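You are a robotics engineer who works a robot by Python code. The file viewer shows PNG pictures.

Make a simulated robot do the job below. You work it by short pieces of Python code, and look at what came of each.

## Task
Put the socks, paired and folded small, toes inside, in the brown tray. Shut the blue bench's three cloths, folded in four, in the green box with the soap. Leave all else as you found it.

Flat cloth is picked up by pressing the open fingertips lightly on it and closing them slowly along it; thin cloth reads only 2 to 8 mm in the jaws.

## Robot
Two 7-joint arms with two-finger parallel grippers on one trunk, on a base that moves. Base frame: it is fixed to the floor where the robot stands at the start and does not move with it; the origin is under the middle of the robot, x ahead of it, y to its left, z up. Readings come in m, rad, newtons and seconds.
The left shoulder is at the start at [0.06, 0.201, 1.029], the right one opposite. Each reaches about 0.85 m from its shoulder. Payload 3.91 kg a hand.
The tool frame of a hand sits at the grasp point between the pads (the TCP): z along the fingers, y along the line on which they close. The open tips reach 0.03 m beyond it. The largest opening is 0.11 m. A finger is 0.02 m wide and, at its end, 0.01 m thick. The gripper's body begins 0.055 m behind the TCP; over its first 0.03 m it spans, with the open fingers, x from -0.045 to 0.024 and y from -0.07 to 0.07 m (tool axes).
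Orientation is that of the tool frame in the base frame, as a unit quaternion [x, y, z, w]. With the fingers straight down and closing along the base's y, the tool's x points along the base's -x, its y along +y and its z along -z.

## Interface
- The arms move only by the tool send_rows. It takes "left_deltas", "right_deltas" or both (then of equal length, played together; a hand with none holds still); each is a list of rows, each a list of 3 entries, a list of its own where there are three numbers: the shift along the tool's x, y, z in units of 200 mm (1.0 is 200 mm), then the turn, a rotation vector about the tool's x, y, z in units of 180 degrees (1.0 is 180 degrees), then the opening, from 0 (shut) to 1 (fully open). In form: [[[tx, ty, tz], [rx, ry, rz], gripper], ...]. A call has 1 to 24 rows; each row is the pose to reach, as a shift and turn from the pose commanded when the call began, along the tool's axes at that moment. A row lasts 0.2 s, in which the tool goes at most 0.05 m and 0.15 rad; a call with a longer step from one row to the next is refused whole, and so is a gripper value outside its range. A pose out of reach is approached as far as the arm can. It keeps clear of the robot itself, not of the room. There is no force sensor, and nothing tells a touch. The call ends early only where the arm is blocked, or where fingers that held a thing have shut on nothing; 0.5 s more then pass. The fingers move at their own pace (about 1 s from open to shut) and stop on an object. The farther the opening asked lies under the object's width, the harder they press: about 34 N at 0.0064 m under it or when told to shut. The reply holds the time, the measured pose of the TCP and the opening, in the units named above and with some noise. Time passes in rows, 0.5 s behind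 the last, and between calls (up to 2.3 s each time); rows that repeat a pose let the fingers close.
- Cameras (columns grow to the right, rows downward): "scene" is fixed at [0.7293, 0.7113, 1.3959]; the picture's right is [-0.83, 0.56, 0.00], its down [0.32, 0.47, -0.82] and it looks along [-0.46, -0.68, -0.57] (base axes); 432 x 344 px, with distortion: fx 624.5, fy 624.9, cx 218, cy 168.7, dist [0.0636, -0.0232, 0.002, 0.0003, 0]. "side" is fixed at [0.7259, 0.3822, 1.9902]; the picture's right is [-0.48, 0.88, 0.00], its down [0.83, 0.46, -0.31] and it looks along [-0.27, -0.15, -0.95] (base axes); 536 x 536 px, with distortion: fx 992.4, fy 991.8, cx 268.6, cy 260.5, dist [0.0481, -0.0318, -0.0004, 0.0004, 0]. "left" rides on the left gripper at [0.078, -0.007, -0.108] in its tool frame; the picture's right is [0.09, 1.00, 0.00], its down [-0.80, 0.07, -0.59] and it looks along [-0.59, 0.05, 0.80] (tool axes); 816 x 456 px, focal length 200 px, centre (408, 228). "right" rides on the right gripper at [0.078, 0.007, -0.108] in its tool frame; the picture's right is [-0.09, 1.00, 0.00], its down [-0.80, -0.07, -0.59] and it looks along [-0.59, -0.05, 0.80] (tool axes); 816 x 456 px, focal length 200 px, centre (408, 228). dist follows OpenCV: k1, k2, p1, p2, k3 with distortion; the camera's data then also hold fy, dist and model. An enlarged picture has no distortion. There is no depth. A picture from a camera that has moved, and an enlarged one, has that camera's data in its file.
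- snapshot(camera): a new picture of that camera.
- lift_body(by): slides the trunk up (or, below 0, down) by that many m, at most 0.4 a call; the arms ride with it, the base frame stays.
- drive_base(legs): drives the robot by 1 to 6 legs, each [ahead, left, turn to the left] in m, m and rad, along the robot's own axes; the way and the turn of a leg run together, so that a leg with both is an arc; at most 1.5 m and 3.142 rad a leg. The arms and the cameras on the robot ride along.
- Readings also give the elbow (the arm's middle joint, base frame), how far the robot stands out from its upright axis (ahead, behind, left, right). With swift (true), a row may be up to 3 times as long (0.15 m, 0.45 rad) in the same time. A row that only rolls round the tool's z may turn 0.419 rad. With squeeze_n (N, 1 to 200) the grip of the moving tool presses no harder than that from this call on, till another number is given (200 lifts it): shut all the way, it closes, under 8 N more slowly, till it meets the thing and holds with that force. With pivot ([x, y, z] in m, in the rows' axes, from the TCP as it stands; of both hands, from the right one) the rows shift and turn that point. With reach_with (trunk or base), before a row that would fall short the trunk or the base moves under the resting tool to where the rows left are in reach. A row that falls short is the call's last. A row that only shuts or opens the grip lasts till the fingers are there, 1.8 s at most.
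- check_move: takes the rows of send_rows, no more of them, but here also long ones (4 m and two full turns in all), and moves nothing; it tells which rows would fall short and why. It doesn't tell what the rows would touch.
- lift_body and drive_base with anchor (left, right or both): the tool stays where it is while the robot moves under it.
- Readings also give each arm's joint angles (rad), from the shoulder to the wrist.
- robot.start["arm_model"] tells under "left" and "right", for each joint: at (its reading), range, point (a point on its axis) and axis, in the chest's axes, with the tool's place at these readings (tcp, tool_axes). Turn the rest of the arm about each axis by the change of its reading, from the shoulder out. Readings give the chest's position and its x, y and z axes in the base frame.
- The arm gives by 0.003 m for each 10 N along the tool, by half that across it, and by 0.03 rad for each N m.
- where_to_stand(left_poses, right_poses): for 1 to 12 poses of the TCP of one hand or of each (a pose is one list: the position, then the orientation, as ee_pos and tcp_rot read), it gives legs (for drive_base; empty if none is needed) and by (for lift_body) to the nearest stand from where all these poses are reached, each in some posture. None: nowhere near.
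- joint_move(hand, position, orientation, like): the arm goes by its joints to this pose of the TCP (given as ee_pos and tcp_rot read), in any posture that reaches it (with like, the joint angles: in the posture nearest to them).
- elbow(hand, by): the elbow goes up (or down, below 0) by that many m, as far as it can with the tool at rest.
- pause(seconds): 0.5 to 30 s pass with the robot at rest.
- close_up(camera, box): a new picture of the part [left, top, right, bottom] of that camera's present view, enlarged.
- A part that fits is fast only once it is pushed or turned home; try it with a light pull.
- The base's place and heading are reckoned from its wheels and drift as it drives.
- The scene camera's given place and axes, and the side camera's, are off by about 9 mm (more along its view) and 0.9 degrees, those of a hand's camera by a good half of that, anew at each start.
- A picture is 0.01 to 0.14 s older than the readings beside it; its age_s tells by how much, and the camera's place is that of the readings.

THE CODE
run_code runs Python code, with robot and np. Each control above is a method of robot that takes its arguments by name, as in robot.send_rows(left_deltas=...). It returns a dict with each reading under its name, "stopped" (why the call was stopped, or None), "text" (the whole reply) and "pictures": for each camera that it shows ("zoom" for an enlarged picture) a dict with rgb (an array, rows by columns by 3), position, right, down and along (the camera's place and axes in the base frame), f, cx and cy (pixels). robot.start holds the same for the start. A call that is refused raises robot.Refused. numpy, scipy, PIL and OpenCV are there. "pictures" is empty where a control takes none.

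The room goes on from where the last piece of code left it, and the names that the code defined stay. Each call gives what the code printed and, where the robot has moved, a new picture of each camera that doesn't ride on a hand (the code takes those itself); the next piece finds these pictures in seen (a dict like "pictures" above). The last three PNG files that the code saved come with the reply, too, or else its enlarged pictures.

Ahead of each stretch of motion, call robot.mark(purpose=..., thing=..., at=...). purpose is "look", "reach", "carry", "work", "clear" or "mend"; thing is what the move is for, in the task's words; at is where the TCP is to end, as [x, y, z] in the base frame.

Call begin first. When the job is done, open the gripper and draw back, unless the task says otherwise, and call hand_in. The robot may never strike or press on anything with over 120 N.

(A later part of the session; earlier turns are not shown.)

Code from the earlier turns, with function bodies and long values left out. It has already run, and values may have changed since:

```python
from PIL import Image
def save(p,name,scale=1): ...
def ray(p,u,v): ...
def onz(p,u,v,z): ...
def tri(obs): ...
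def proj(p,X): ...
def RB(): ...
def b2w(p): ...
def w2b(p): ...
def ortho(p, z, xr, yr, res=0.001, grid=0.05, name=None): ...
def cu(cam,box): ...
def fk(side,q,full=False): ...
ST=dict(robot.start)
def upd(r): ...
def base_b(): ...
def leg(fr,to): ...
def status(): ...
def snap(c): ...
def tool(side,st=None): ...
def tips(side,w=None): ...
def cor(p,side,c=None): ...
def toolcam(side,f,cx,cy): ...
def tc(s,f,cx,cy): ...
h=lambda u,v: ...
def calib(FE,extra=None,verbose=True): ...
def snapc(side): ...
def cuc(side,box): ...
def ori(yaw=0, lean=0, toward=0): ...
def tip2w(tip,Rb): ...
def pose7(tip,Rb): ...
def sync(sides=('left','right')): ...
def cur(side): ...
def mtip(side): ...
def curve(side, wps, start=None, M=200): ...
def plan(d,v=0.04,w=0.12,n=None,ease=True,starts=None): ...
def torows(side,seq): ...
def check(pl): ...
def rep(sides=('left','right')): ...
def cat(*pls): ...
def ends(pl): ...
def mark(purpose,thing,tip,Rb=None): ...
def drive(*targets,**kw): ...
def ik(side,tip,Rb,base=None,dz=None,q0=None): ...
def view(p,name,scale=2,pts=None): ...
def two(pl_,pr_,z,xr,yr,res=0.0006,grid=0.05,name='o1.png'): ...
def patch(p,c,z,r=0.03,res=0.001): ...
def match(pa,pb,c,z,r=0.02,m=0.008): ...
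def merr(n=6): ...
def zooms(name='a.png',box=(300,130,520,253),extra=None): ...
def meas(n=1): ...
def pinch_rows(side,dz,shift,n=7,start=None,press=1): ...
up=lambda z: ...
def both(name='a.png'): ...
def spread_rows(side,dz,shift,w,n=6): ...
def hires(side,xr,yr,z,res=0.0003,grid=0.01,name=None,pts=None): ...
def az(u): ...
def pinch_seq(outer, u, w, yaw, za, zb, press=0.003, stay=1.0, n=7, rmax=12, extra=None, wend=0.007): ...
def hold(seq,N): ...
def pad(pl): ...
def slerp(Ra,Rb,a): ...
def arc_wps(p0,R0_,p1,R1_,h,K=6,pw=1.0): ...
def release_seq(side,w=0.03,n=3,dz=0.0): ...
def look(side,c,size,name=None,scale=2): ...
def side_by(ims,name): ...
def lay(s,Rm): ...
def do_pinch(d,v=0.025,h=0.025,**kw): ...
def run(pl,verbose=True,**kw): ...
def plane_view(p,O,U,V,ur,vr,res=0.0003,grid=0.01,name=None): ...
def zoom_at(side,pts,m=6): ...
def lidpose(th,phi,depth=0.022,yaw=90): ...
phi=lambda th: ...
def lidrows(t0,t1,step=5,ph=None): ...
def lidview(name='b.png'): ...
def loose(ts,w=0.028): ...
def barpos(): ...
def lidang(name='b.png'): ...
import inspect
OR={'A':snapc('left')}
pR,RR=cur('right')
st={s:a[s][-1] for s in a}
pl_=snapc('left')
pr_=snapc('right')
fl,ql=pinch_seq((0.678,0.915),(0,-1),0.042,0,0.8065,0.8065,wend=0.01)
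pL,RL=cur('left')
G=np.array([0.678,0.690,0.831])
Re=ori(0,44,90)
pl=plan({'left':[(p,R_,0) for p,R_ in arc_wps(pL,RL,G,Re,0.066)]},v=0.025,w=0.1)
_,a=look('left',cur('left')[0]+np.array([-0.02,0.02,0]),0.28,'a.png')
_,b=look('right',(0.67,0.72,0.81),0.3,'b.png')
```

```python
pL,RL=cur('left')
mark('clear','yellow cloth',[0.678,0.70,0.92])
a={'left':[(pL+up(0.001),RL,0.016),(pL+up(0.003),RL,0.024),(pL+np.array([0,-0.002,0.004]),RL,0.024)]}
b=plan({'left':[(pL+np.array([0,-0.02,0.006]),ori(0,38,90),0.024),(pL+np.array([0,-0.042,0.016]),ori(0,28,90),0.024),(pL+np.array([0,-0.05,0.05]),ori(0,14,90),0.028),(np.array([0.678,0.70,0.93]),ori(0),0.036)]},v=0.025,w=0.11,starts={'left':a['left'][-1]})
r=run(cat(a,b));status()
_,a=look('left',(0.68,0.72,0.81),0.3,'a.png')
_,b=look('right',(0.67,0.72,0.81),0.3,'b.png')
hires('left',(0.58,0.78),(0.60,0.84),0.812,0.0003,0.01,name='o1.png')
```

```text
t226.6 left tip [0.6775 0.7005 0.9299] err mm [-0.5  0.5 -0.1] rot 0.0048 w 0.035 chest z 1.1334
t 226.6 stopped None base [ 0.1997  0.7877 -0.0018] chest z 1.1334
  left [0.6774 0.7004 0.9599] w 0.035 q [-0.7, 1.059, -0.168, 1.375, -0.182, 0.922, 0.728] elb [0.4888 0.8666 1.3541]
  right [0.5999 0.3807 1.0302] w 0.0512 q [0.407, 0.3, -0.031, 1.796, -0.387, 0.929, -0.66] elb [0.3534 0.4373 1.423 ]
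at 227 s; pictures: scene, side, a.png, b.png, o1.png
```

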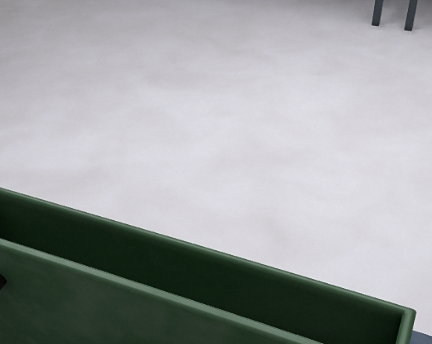

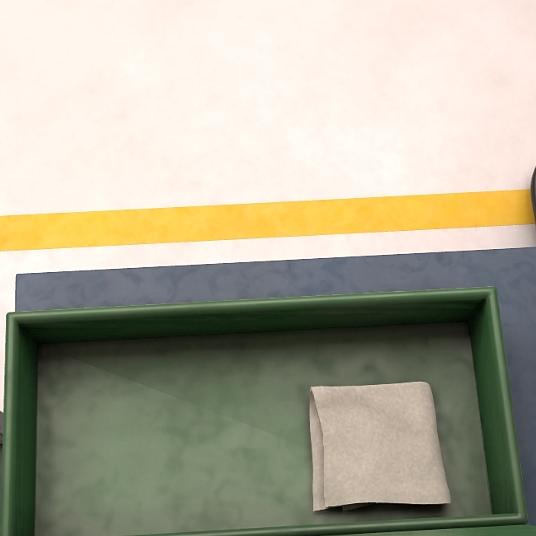

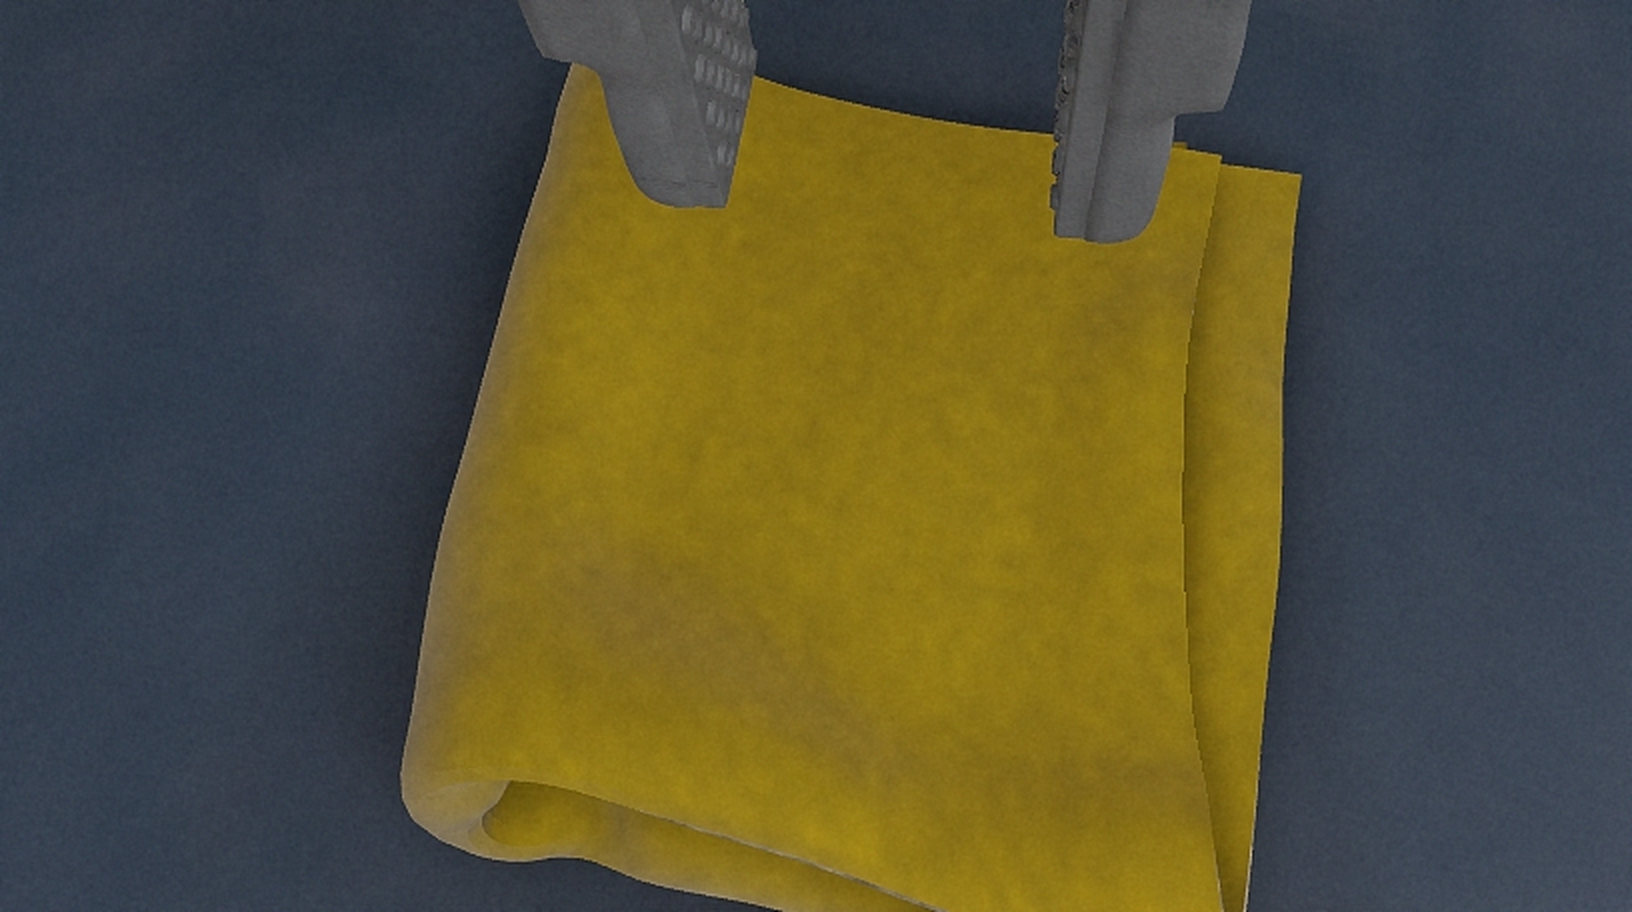

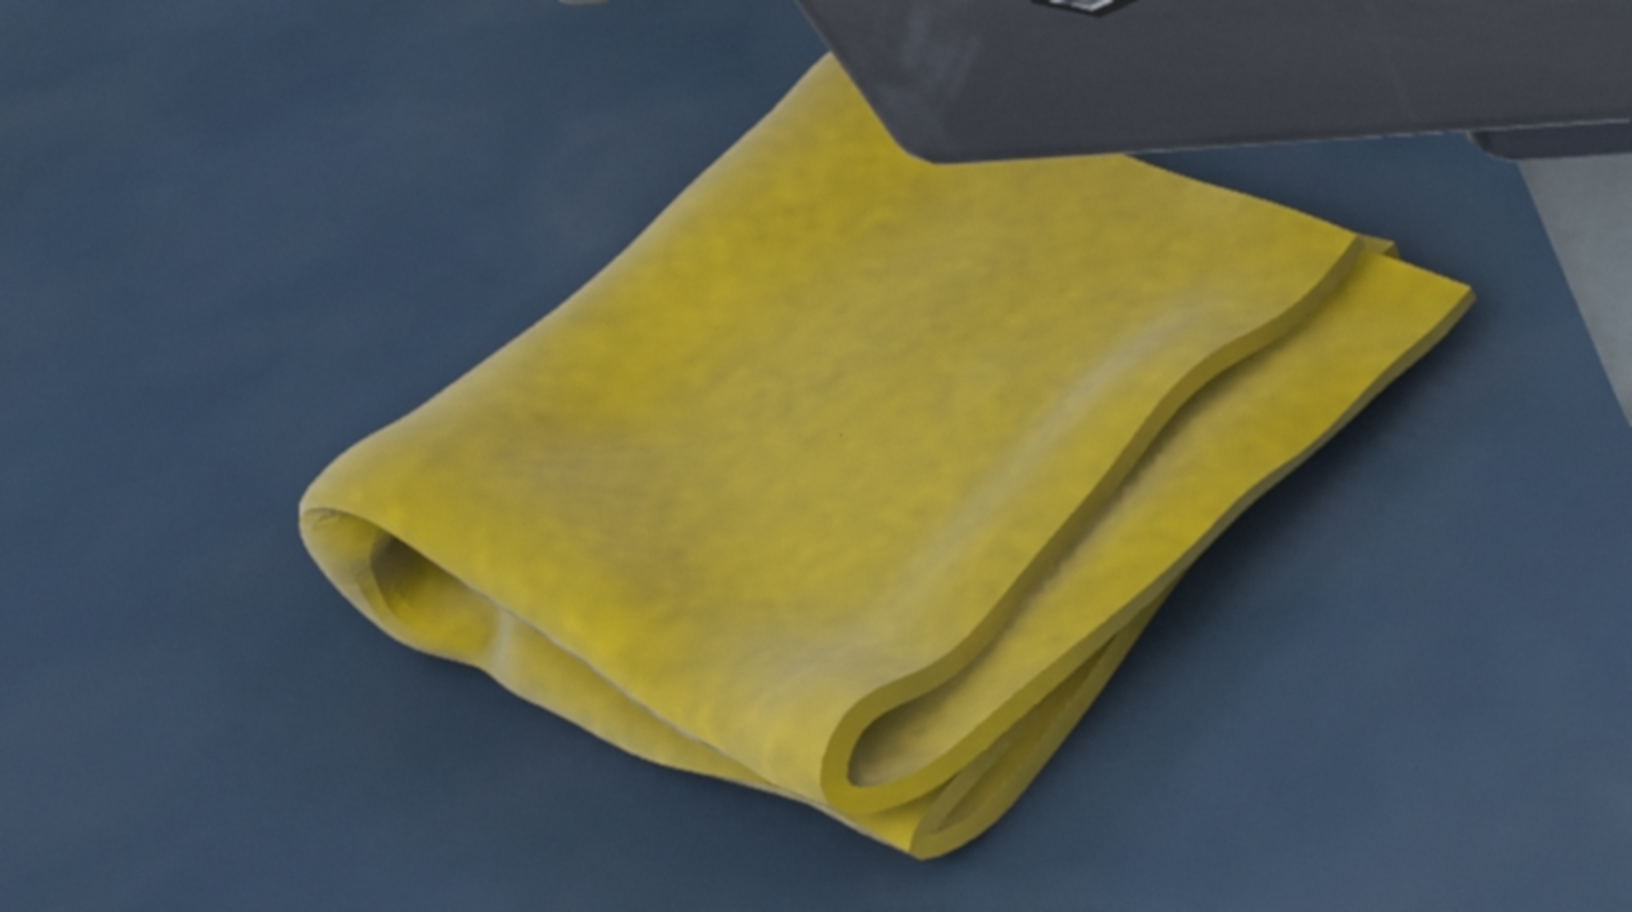

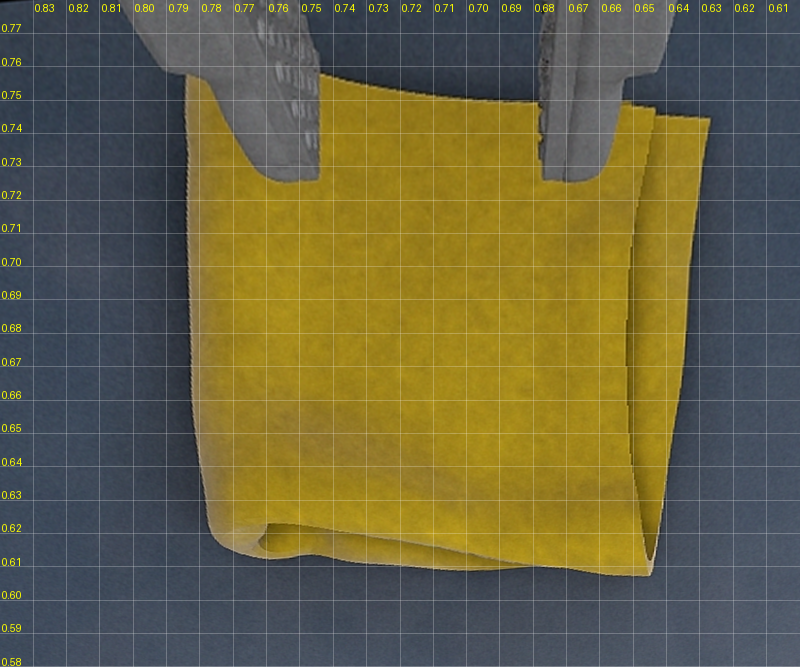

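```python
fr,qr=pinch_seq((0.684,0.789),(0,-1),0.05,0,0.8005,0.8125,rmax=20,wend=0.018)
print(fr[0],fr[1][:,2],qr[-1][0],qr[-1][1][:,2])
mark('reach','yellow cloth',qr[-1][0],qr[-1][1])
pl=plan({'left':[(np.array([0.76,0.92,0.98]),ori(0,10,0),0.036),(np.array([0.85,1.07,0.98]),ori(0,20,0),0.036),(np.array([0.86,1.08,0.98]),ori(0,20,0),0.036)],
         'right':[(np.array([0.62,0.52,0.98]),ori(15),0.05),(np.array([0.67,0.72,0.91]),slerp(ori(5),fr[1],0.7),0.05),(fr[0]+up(0.045),fr[1],0.05)]},v=0.042)
r=run(pl);status()
OR['C']=snapc('left')
OR['Cz'],im=look('left',(0.91,1.08,0.81),0.36,'a.png')
hires('left',(0.80,1.12),(0.92,1.26),0.803,0.0003,0.02,name='o0.png')
hires('right',(0.58,0.78),(0.64,0.86),0.812,0.0003,0.01,name='o1.png',pts=[(0.684,0.789)])
```

```text
[0.684  0.764  0.8044] [ 0.     -0.1961 -0.9806] [0.684  0.748  0.8061] [ 0.     -0.342  -0.9397]
 t230.8 left tip [0.8593 1.0808 0.9799] err mm [-0.7  0.8 -0.1] rot 0.0066 w 0.035 chest z 1.1333
 t230.8 right tip [0.6834 0.7657 0.8501] err mm [-0.6  1.7  0.7] rot 0.0059 w 0.0512 chest z 1.1333
t 230.8 stopped None base [ 0.1997  0.7877 -0.0018] chest z 1.1333
  left [0.8492 1.0808 1.0082] w 0.035 q [0.023, 0.792, -0.175, 1.255, -0.243, 0.717, -0.03] elb [0.5036 1.0741 1.355 ]
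  right [0.6834 0.7715 0.8795] w 0.0512 q [-0.485, 1.129, -0.075, 1.492, -0.569, 0.857, 0.888] elb [0.5332 0.6693 1.318 ]
at 231 s; pictures: scene, side, a.png, o0.png, o1.png
```

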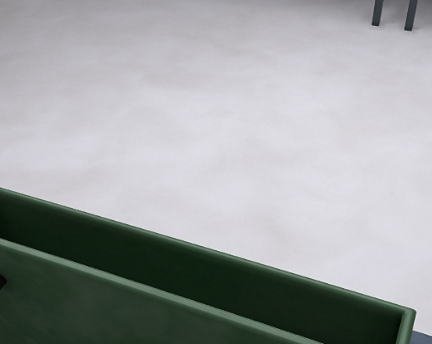

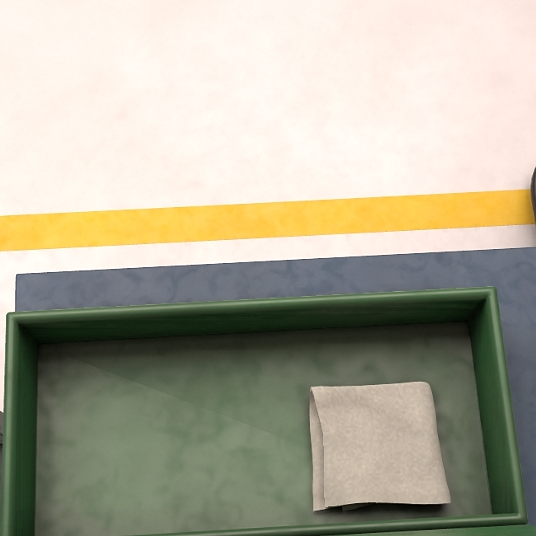

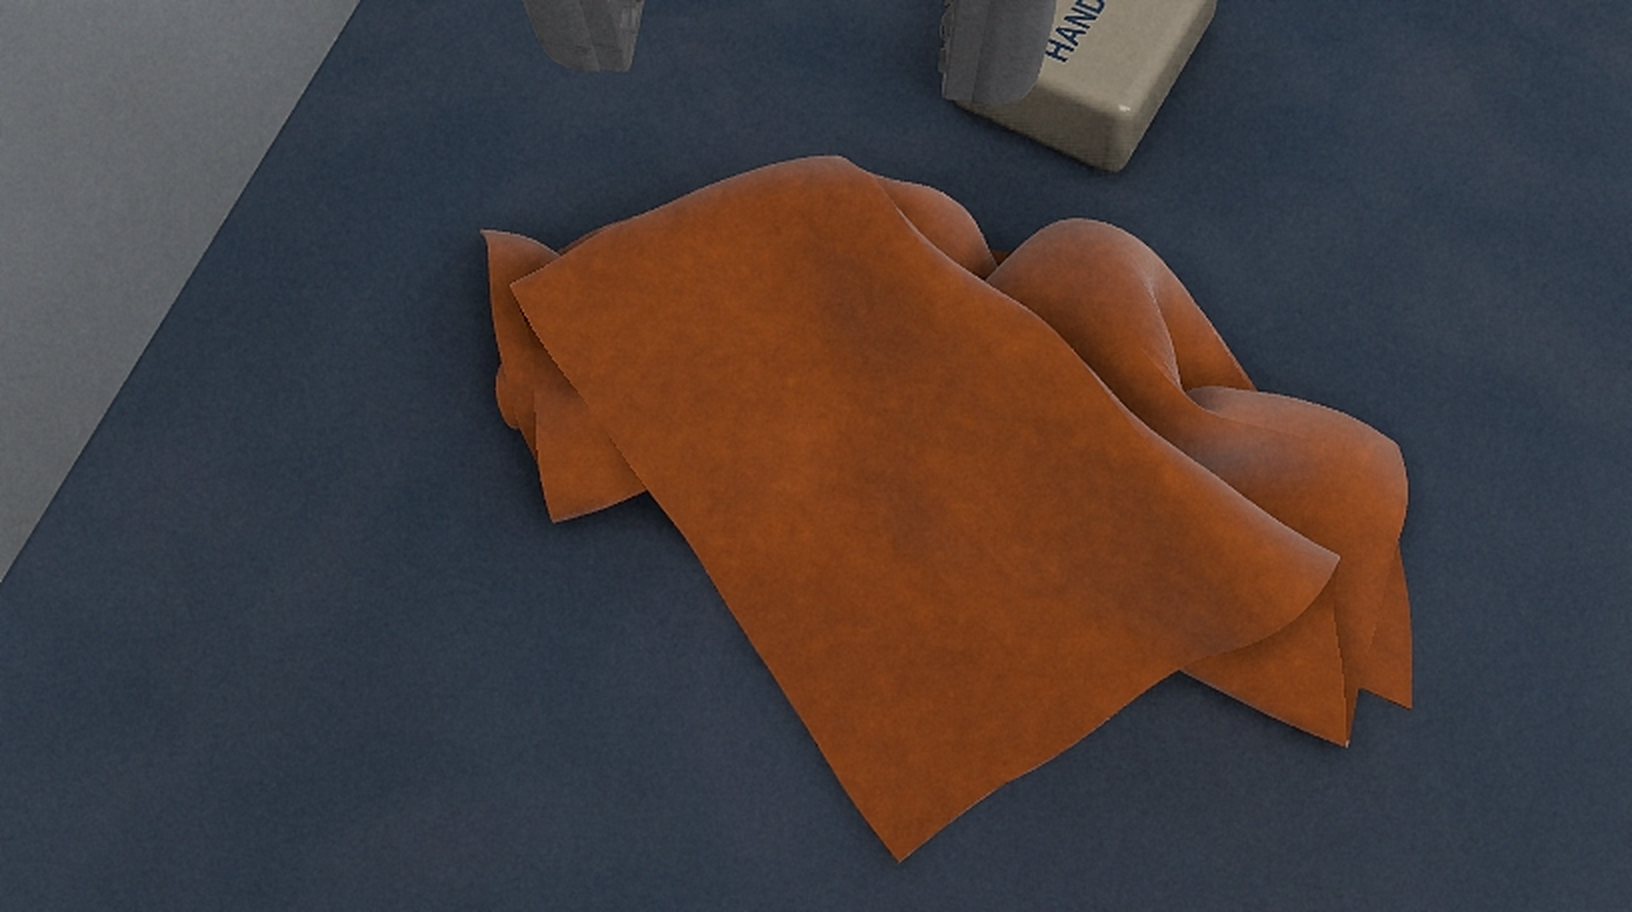

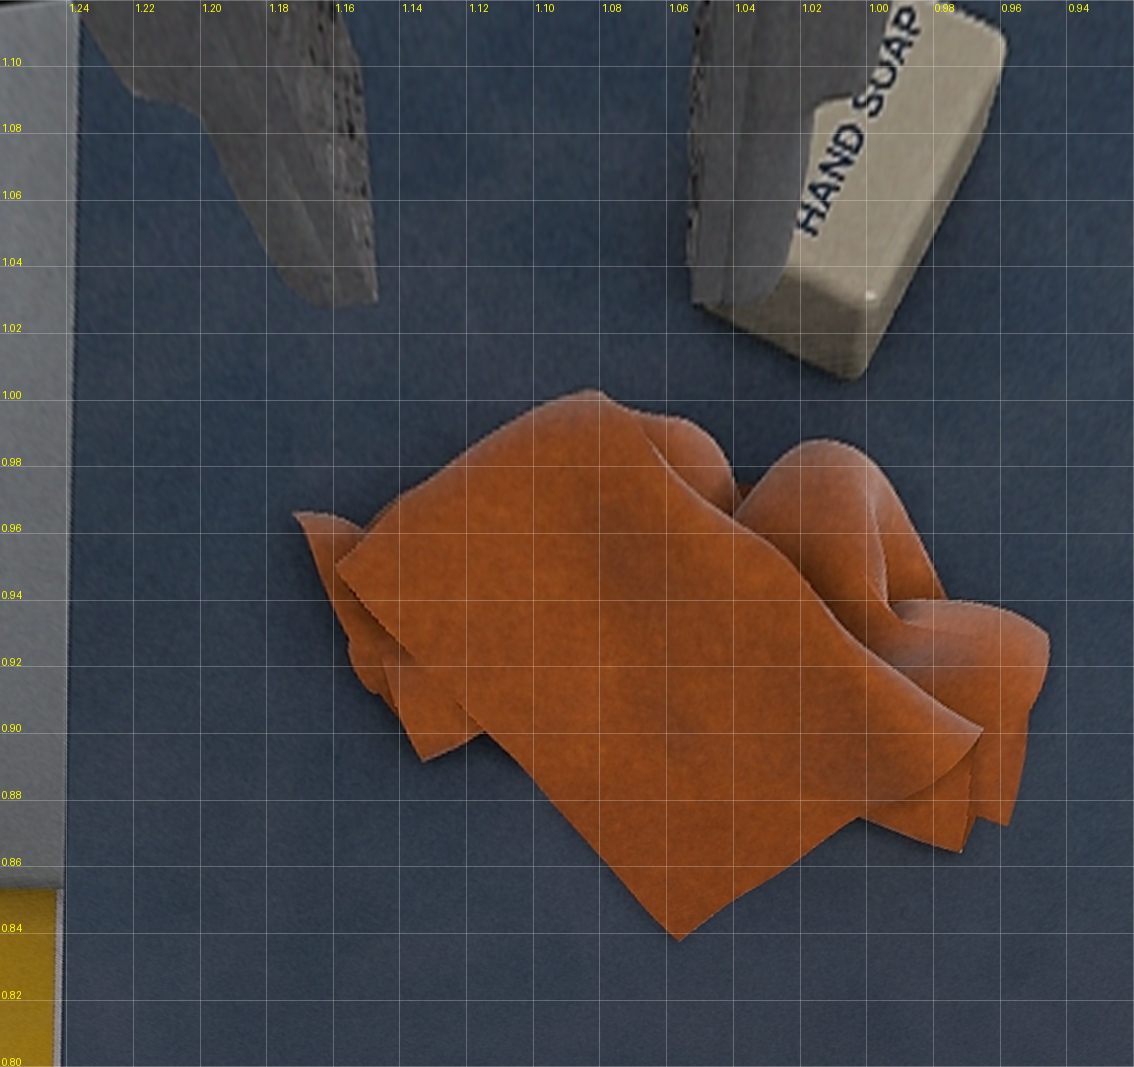

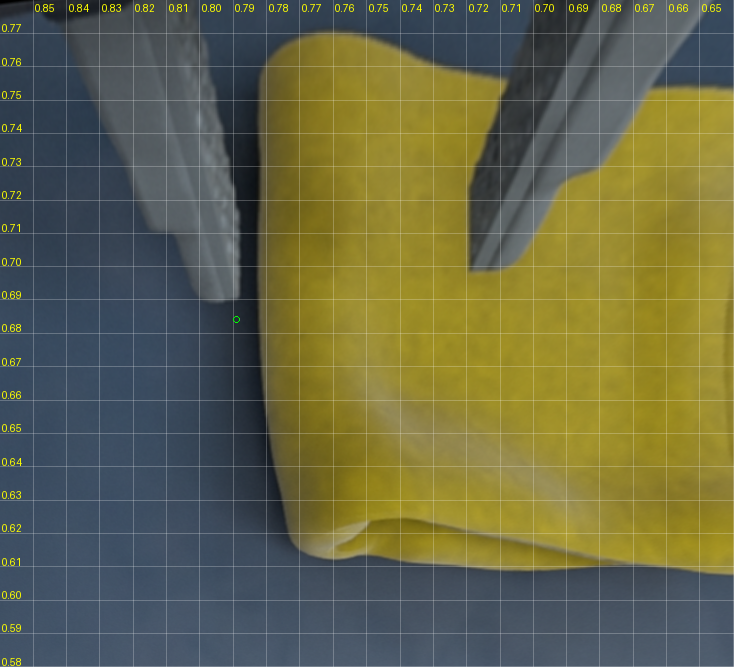

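```python
r=do_pinch({'right':(fr,qr)},h=0.02,squeeze_n=15)
_,a=look('right',cur('right')[0]+np.array([-0.02,-0.02,0]),0.26,'a.png')
print(ST.get('right_opening',None))
```

```text
t234.2 right tip [0.6841 0.7485 0.8085] err mm [0.1 0.5 2.4] rot 0.0078 w 0.0176 chest z 1.1325
None
at 234 s; pictures: scene, side, a.png
```

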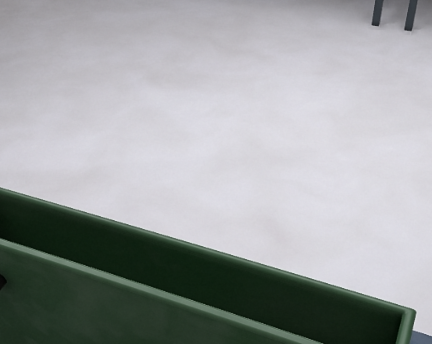

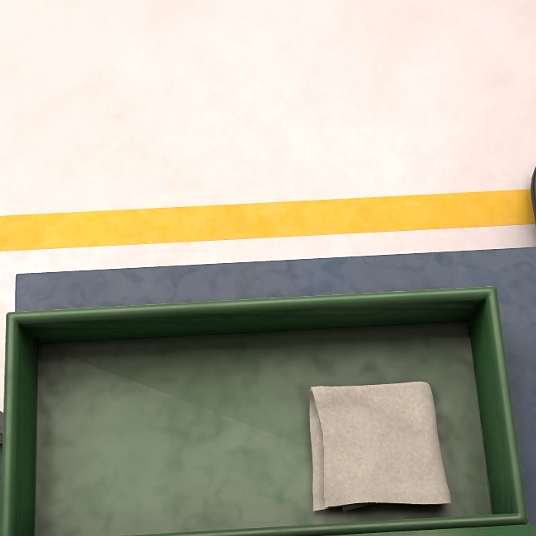

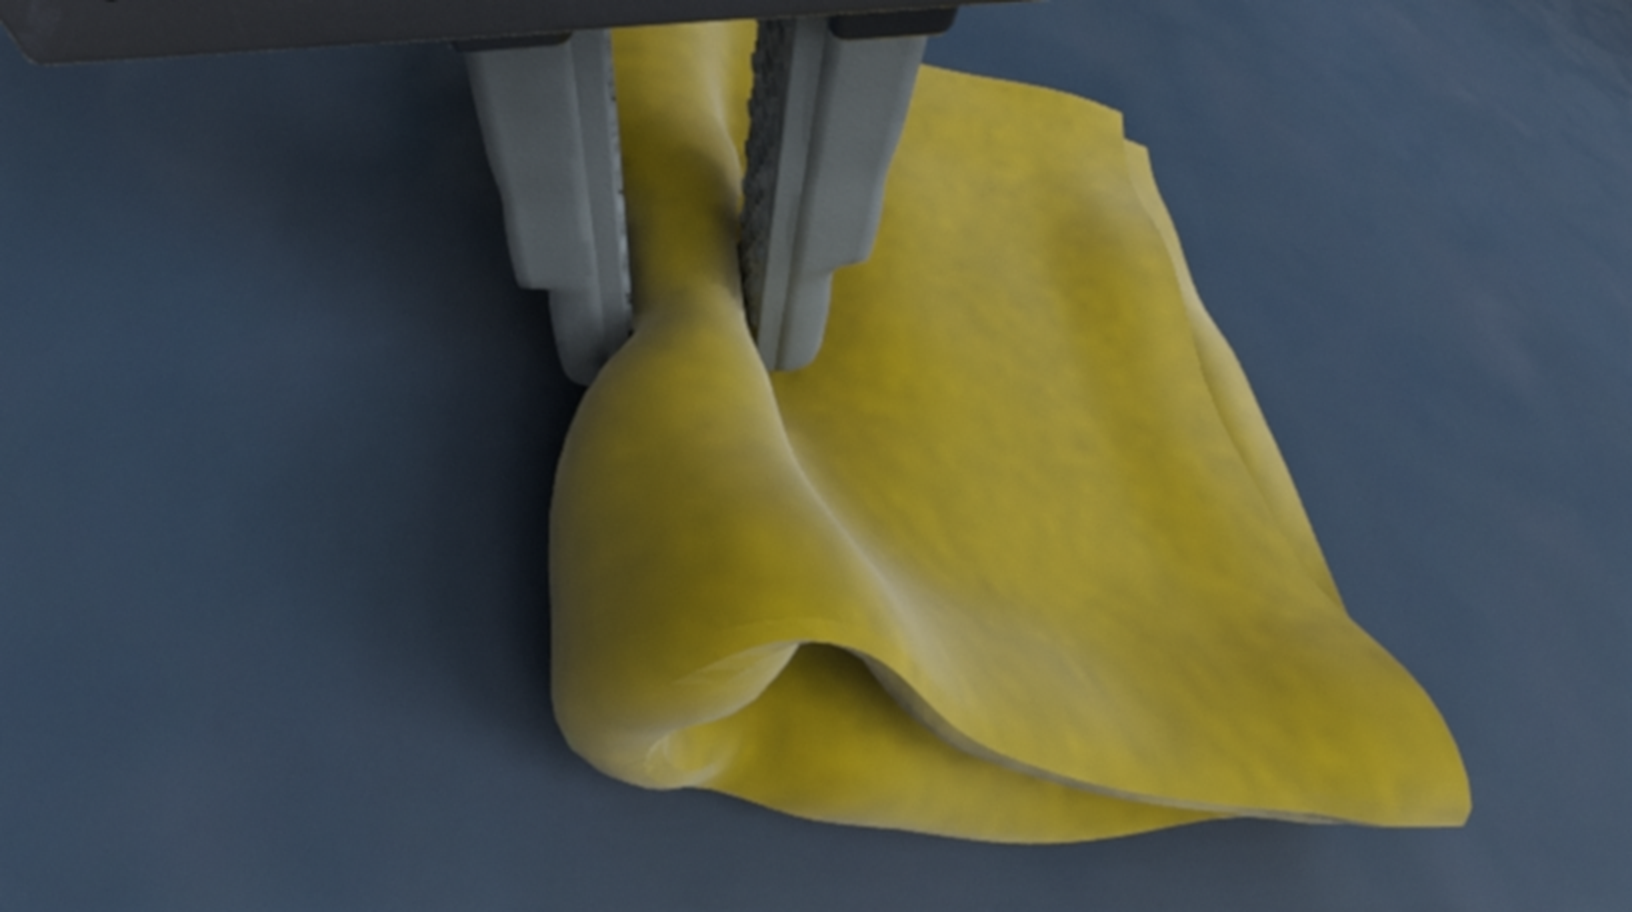

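```python
pR,RR=cur('right')
mark('carry','yellow cloth',[0.668,-0.19,0.825])
pl=plan({'right':[(pR+np.array([0,-0.012,0.035]),ori(0,20,-90),0),(np.array([0.676,0.68,0.95]),ori(0,17,-90),0),(np.array([0.668,0.52,1.075]),ori(0,14,-90),0)]},v=0.035)
r=run(pl)
_,a=look('right',cur('right')[0]+np.array([-0.02,-0.02,-0.04]),0.36,'a.png')
OR['D']=snapc('left')
status()
```

```text
t237.6 right tip [0.6674 0.5209 1.0761] err mm [-0.6  0.9  1.1] rot 0.0067 w 0.0144 chest z 1.1325
t 237.6 stopped None base [ 0.1997  0.7877 -0.0018] chest z 1.1325
  left [0.8493 1.0805 1.0082] w 0.035 q [0.024, 0.792, -0.175, 1.253, -0.243, 0.719, -0.031] elb [0.5042 1.0749 1.354 ]
  right [0.6675 0.5284 1.1052] w 0.0144 q [-0.274, 0.403, -0.185, 1.665, -0.565, 1.206, 0.344] elb [0.3897 0.5125 1.437 ]
at 238 s; pictures: scene, side, a.png
```

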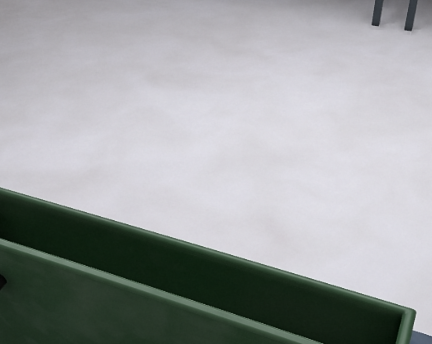

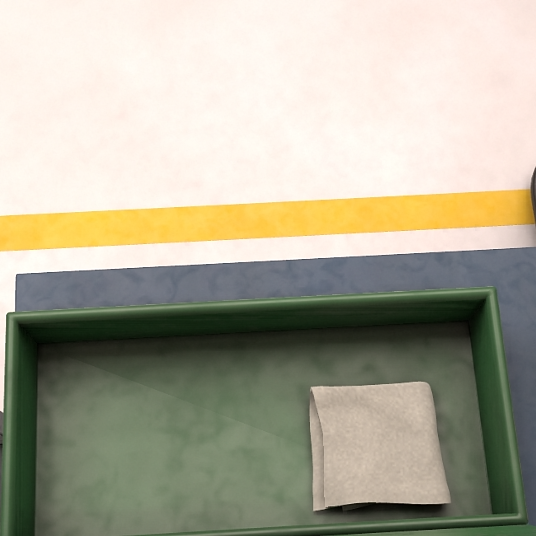

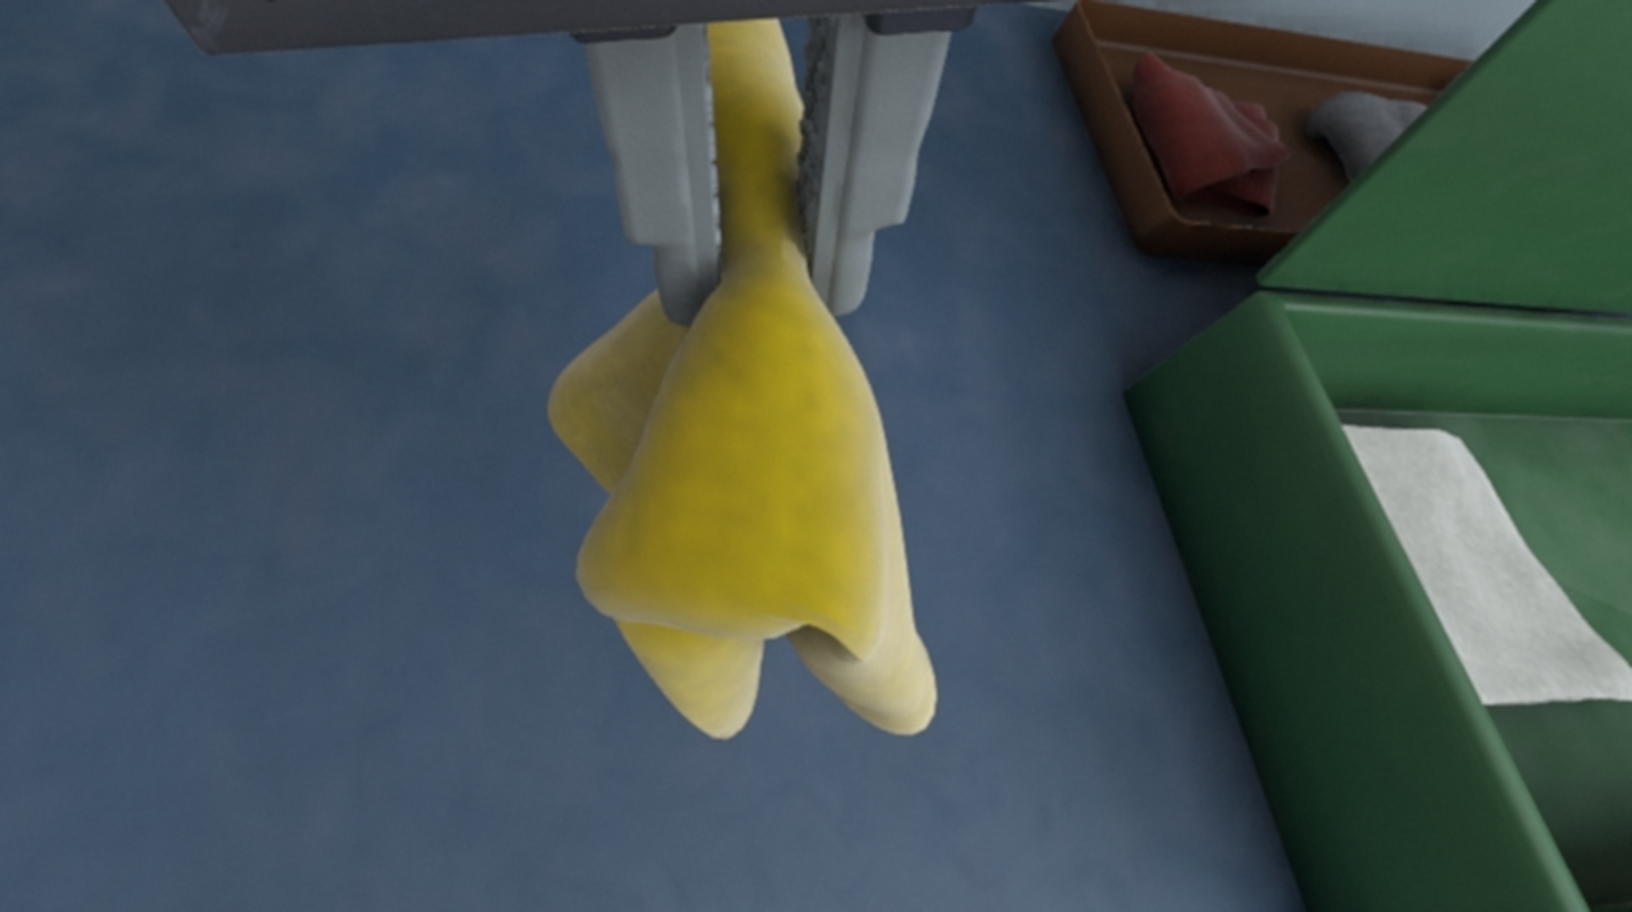

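```python
view(OR['D'],'a.png')
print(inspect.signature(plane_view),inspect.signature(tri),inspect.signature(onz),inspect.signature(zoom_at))
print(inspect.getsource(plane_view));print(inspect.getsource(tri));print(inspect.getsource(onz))
```

```text
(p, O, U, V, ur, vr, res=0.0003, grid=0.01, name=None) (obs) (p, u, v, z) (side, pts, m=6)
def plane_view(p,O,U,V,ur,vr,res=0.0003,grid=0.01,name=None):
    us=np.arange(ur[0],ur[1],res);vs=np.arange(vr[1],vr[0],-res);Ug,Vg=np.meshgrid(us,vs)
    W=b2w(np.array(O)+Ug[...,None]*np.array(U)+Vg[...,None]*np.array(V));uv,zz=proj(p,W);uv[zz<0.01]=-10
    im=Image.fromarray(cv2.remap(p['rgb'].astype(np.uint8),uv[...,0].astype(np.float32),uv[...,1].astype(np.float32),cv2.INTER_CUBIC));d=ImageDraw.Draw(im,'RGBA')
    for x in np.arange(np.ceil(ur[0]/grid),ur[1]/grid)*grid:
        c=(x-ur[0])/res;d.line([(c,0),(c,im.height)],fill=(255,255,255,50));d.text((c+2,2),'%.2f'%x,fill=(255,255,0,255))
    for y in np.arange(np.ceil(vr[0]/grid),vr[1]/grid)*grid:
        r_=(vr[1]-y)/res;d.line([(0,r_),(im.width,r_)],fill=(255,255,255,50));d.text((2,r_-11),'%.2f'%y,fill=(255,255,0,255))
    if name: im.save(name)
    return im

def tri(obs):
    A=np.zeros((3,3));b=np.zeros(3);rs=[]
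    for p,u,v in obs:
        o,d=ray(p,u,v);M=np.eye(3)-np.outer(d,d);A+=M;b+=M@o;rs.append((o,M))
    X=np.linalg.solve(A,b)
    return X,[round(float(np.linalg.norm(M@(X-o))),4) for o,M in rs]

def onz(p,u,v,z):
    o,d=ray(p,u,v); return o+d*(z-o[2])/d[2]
at 238 s; pictures: a.png
```

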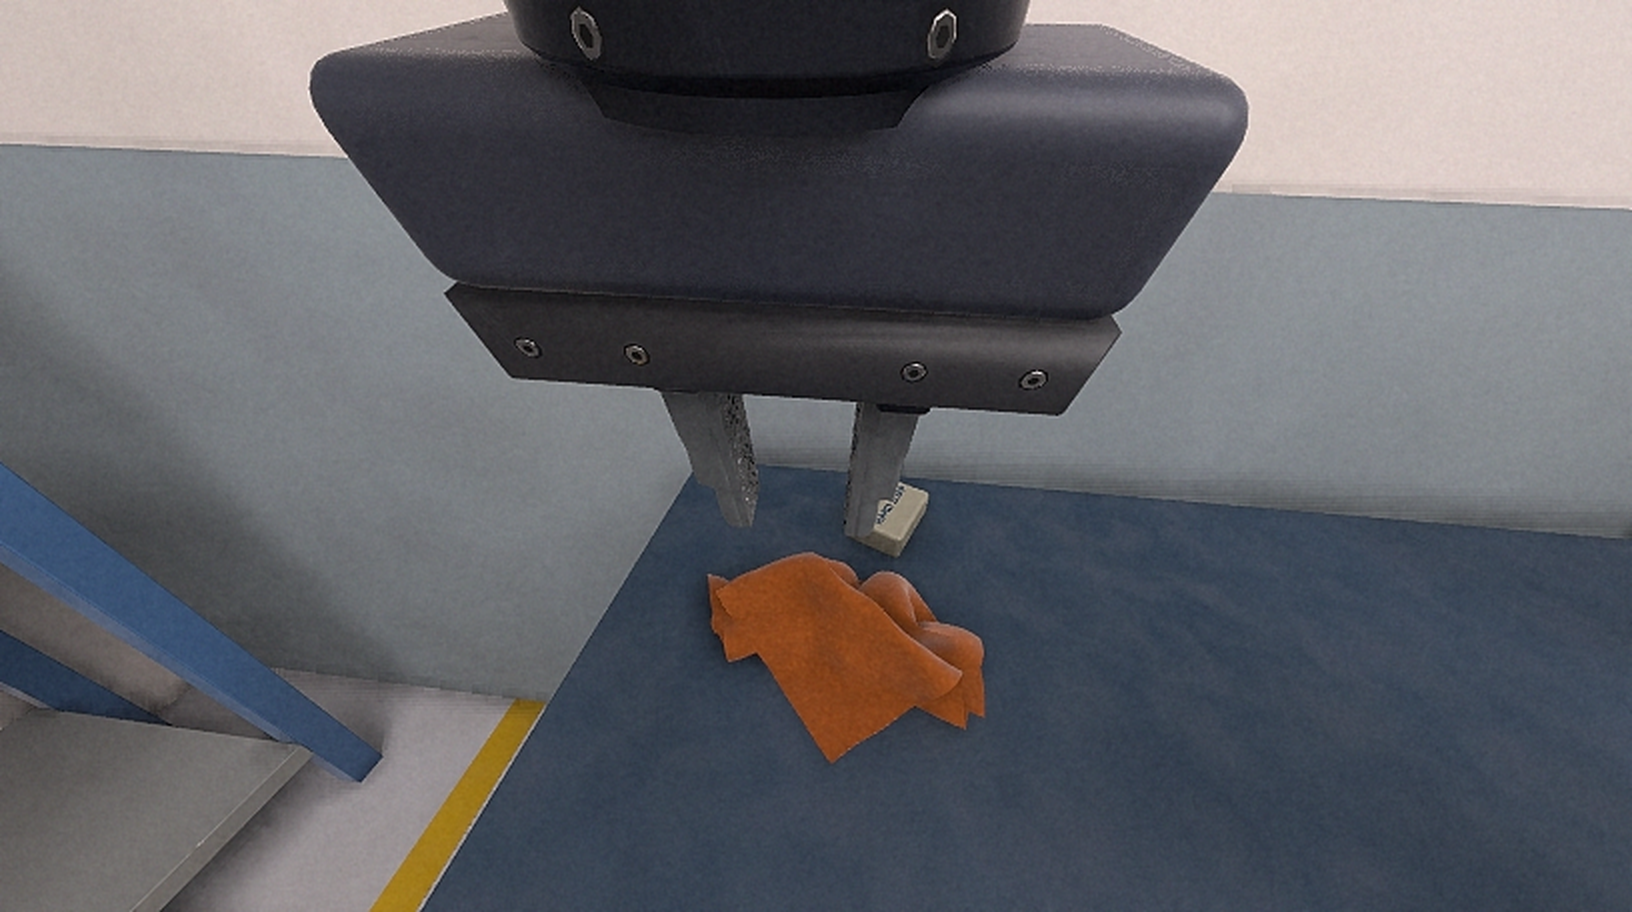

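```python
mark('carry','yellow cloth',[0.668,-0.19,0.825])
drive([0.20,0.34,0.0])
sc=robot.snapshot(camera='scene')['pictures']['scene'];sd=robot.snapshot(camera='side')['pictures']['side']
Image.fromarray(sc['rgb']).resize((1296,1032),Image.LANCZOS).save('b.png')
pr_=snapc('right');view(pr_,'a.png')
ortho(pr_,0.92,(0.48,0.82),(-0.36,0.26),0.0005,0.02,'o1.png')
```

```text
t 240.9 stopped None base [ 0.201   0.3391 -0.0108] chest z 1.1325
  left [0.8505 0.6292 1.0081] w 0.035 q [0.024, 0.792, -0.175, 1.253, -0.243, 0.719, -0.031] elb [0.5052 0.6243 1.354 ]
  right [0.6652 0.0784 1.1053] w 0.0144 q [-0.272, 0.4, -0.183, 1.669, -0.562, 1.199, 0.342] elb [0.3871 0.0618 1.437 ]
at 241 s; pictures: scene, side, b.png, a.png, o1.png
```

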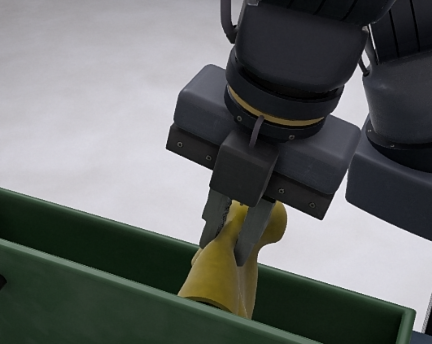

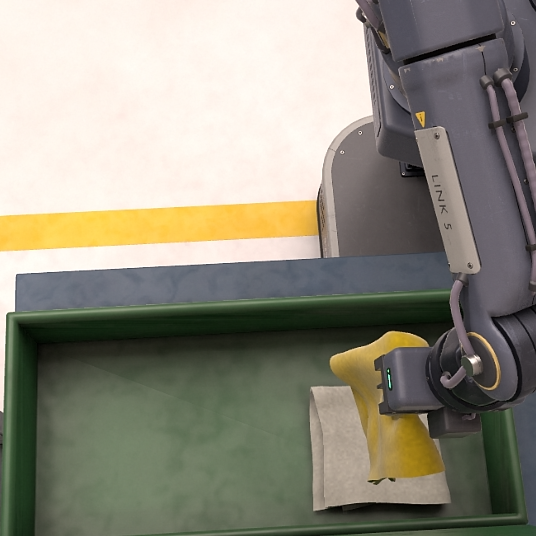

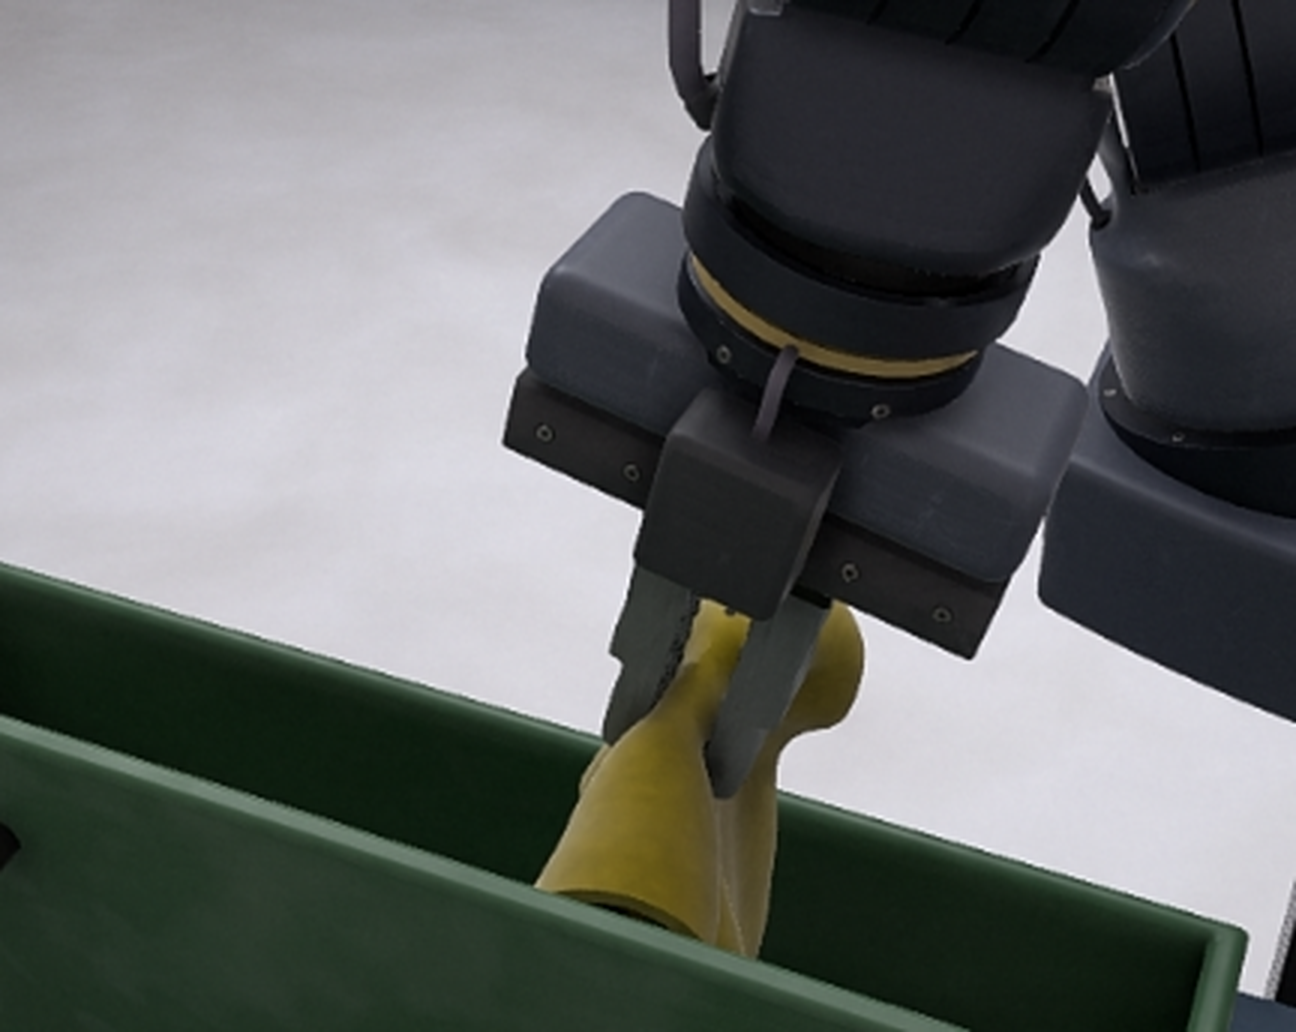

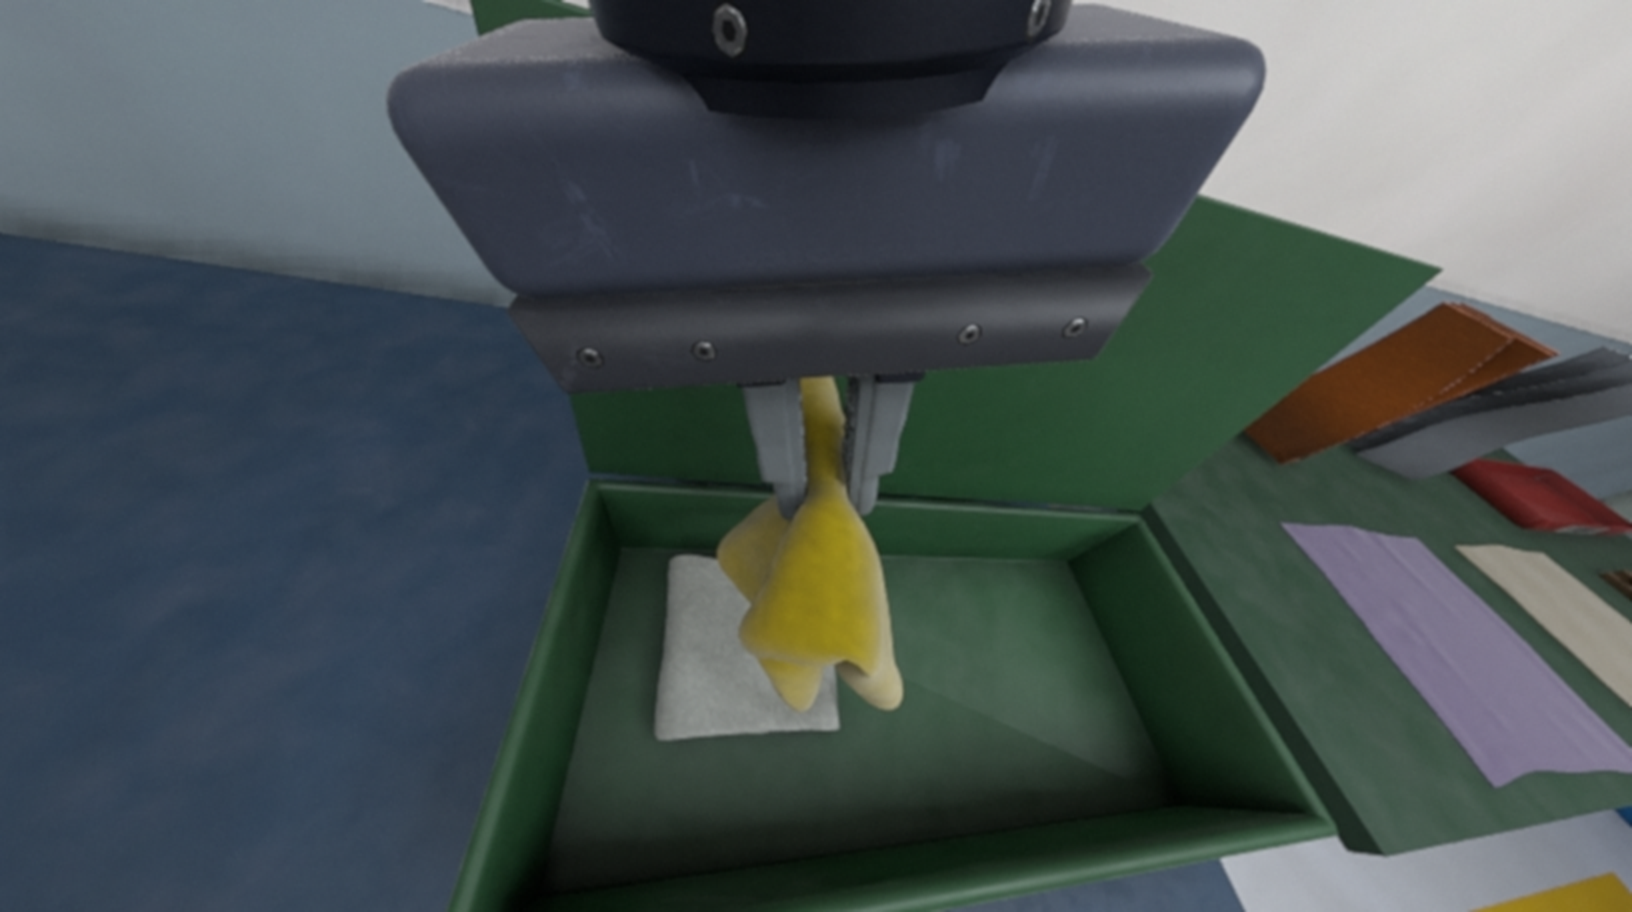

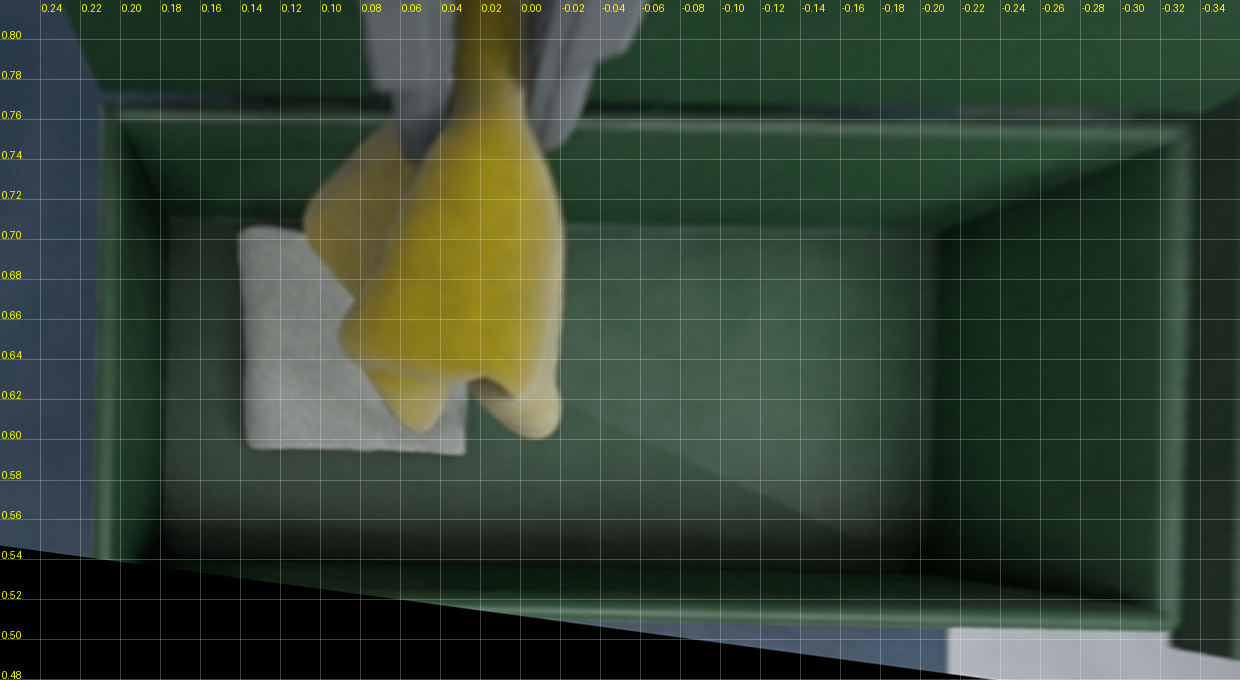

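```python
mark('carry','yellow cloth',[0.668,-0.042,0.826],ori(-1,14,-90))
X0=0.667
wp=[(np.array([X0,-0.09,1.07]),ori(-1,15,-90),0),(np.array([X0,-0.185,1.01]),ori(-1,18,-90),0),(np.array([X0,-0.188,0.955]),ori(-1,20,-90),0)]
a=plan({'right':wp},v=0.04)
wp2=[(np.array([X0,-0.155,0.922]),ori(-1,22,-90),0),(np.array([X0,-0.11,0.888]),ori(-1,22,-90),0),(np.array([X0,-0.068,0.85]),ori(-1,20,-90),0),(np.array([X0+0.001,-0.042,0.826]),ori(-1,16,-90),0)]
b=plan({'right':wp2},v=0.02,starts={'right':a['right'][-1]})
r=run(cat(a,b));status()
_,a=look('right',cur('right')[0]+np.array([-0.02,-0.03,0]),0.32,'a.png')
Image.fromarray(robot.close_up(camera='side',box=[100,300,400,536])['pictures']['zoom']['rgb']).save('b.png')
```

```text
t246.4 right tip [ 0.668  -0.0428  0.8262] err mm [-0.  -0.8  0.2] rot 0.0034 w 0.0146 chest z 1.1325
t 246.4 stopped None base [ 0.2011  0.3392 -0.0108] chest z 1.1325
  left [0.8507 0.6285 1.0083] w 0.035 q [0.024, 0.792, -0.175, 1.253, -0.243, 0.719, -0.033] elb [0.5052 0.6243 1.354 ]
  right [ 0.668  -0.0345  0.855 ] w 0.0146 q [0.014, 0.899, -0.417, 1.709, -0.644, 0.487, 0.314] elb [0.5243 0.0588 1.329 ]
at 246 s; pictures: scene, side, a.png, b.png
```

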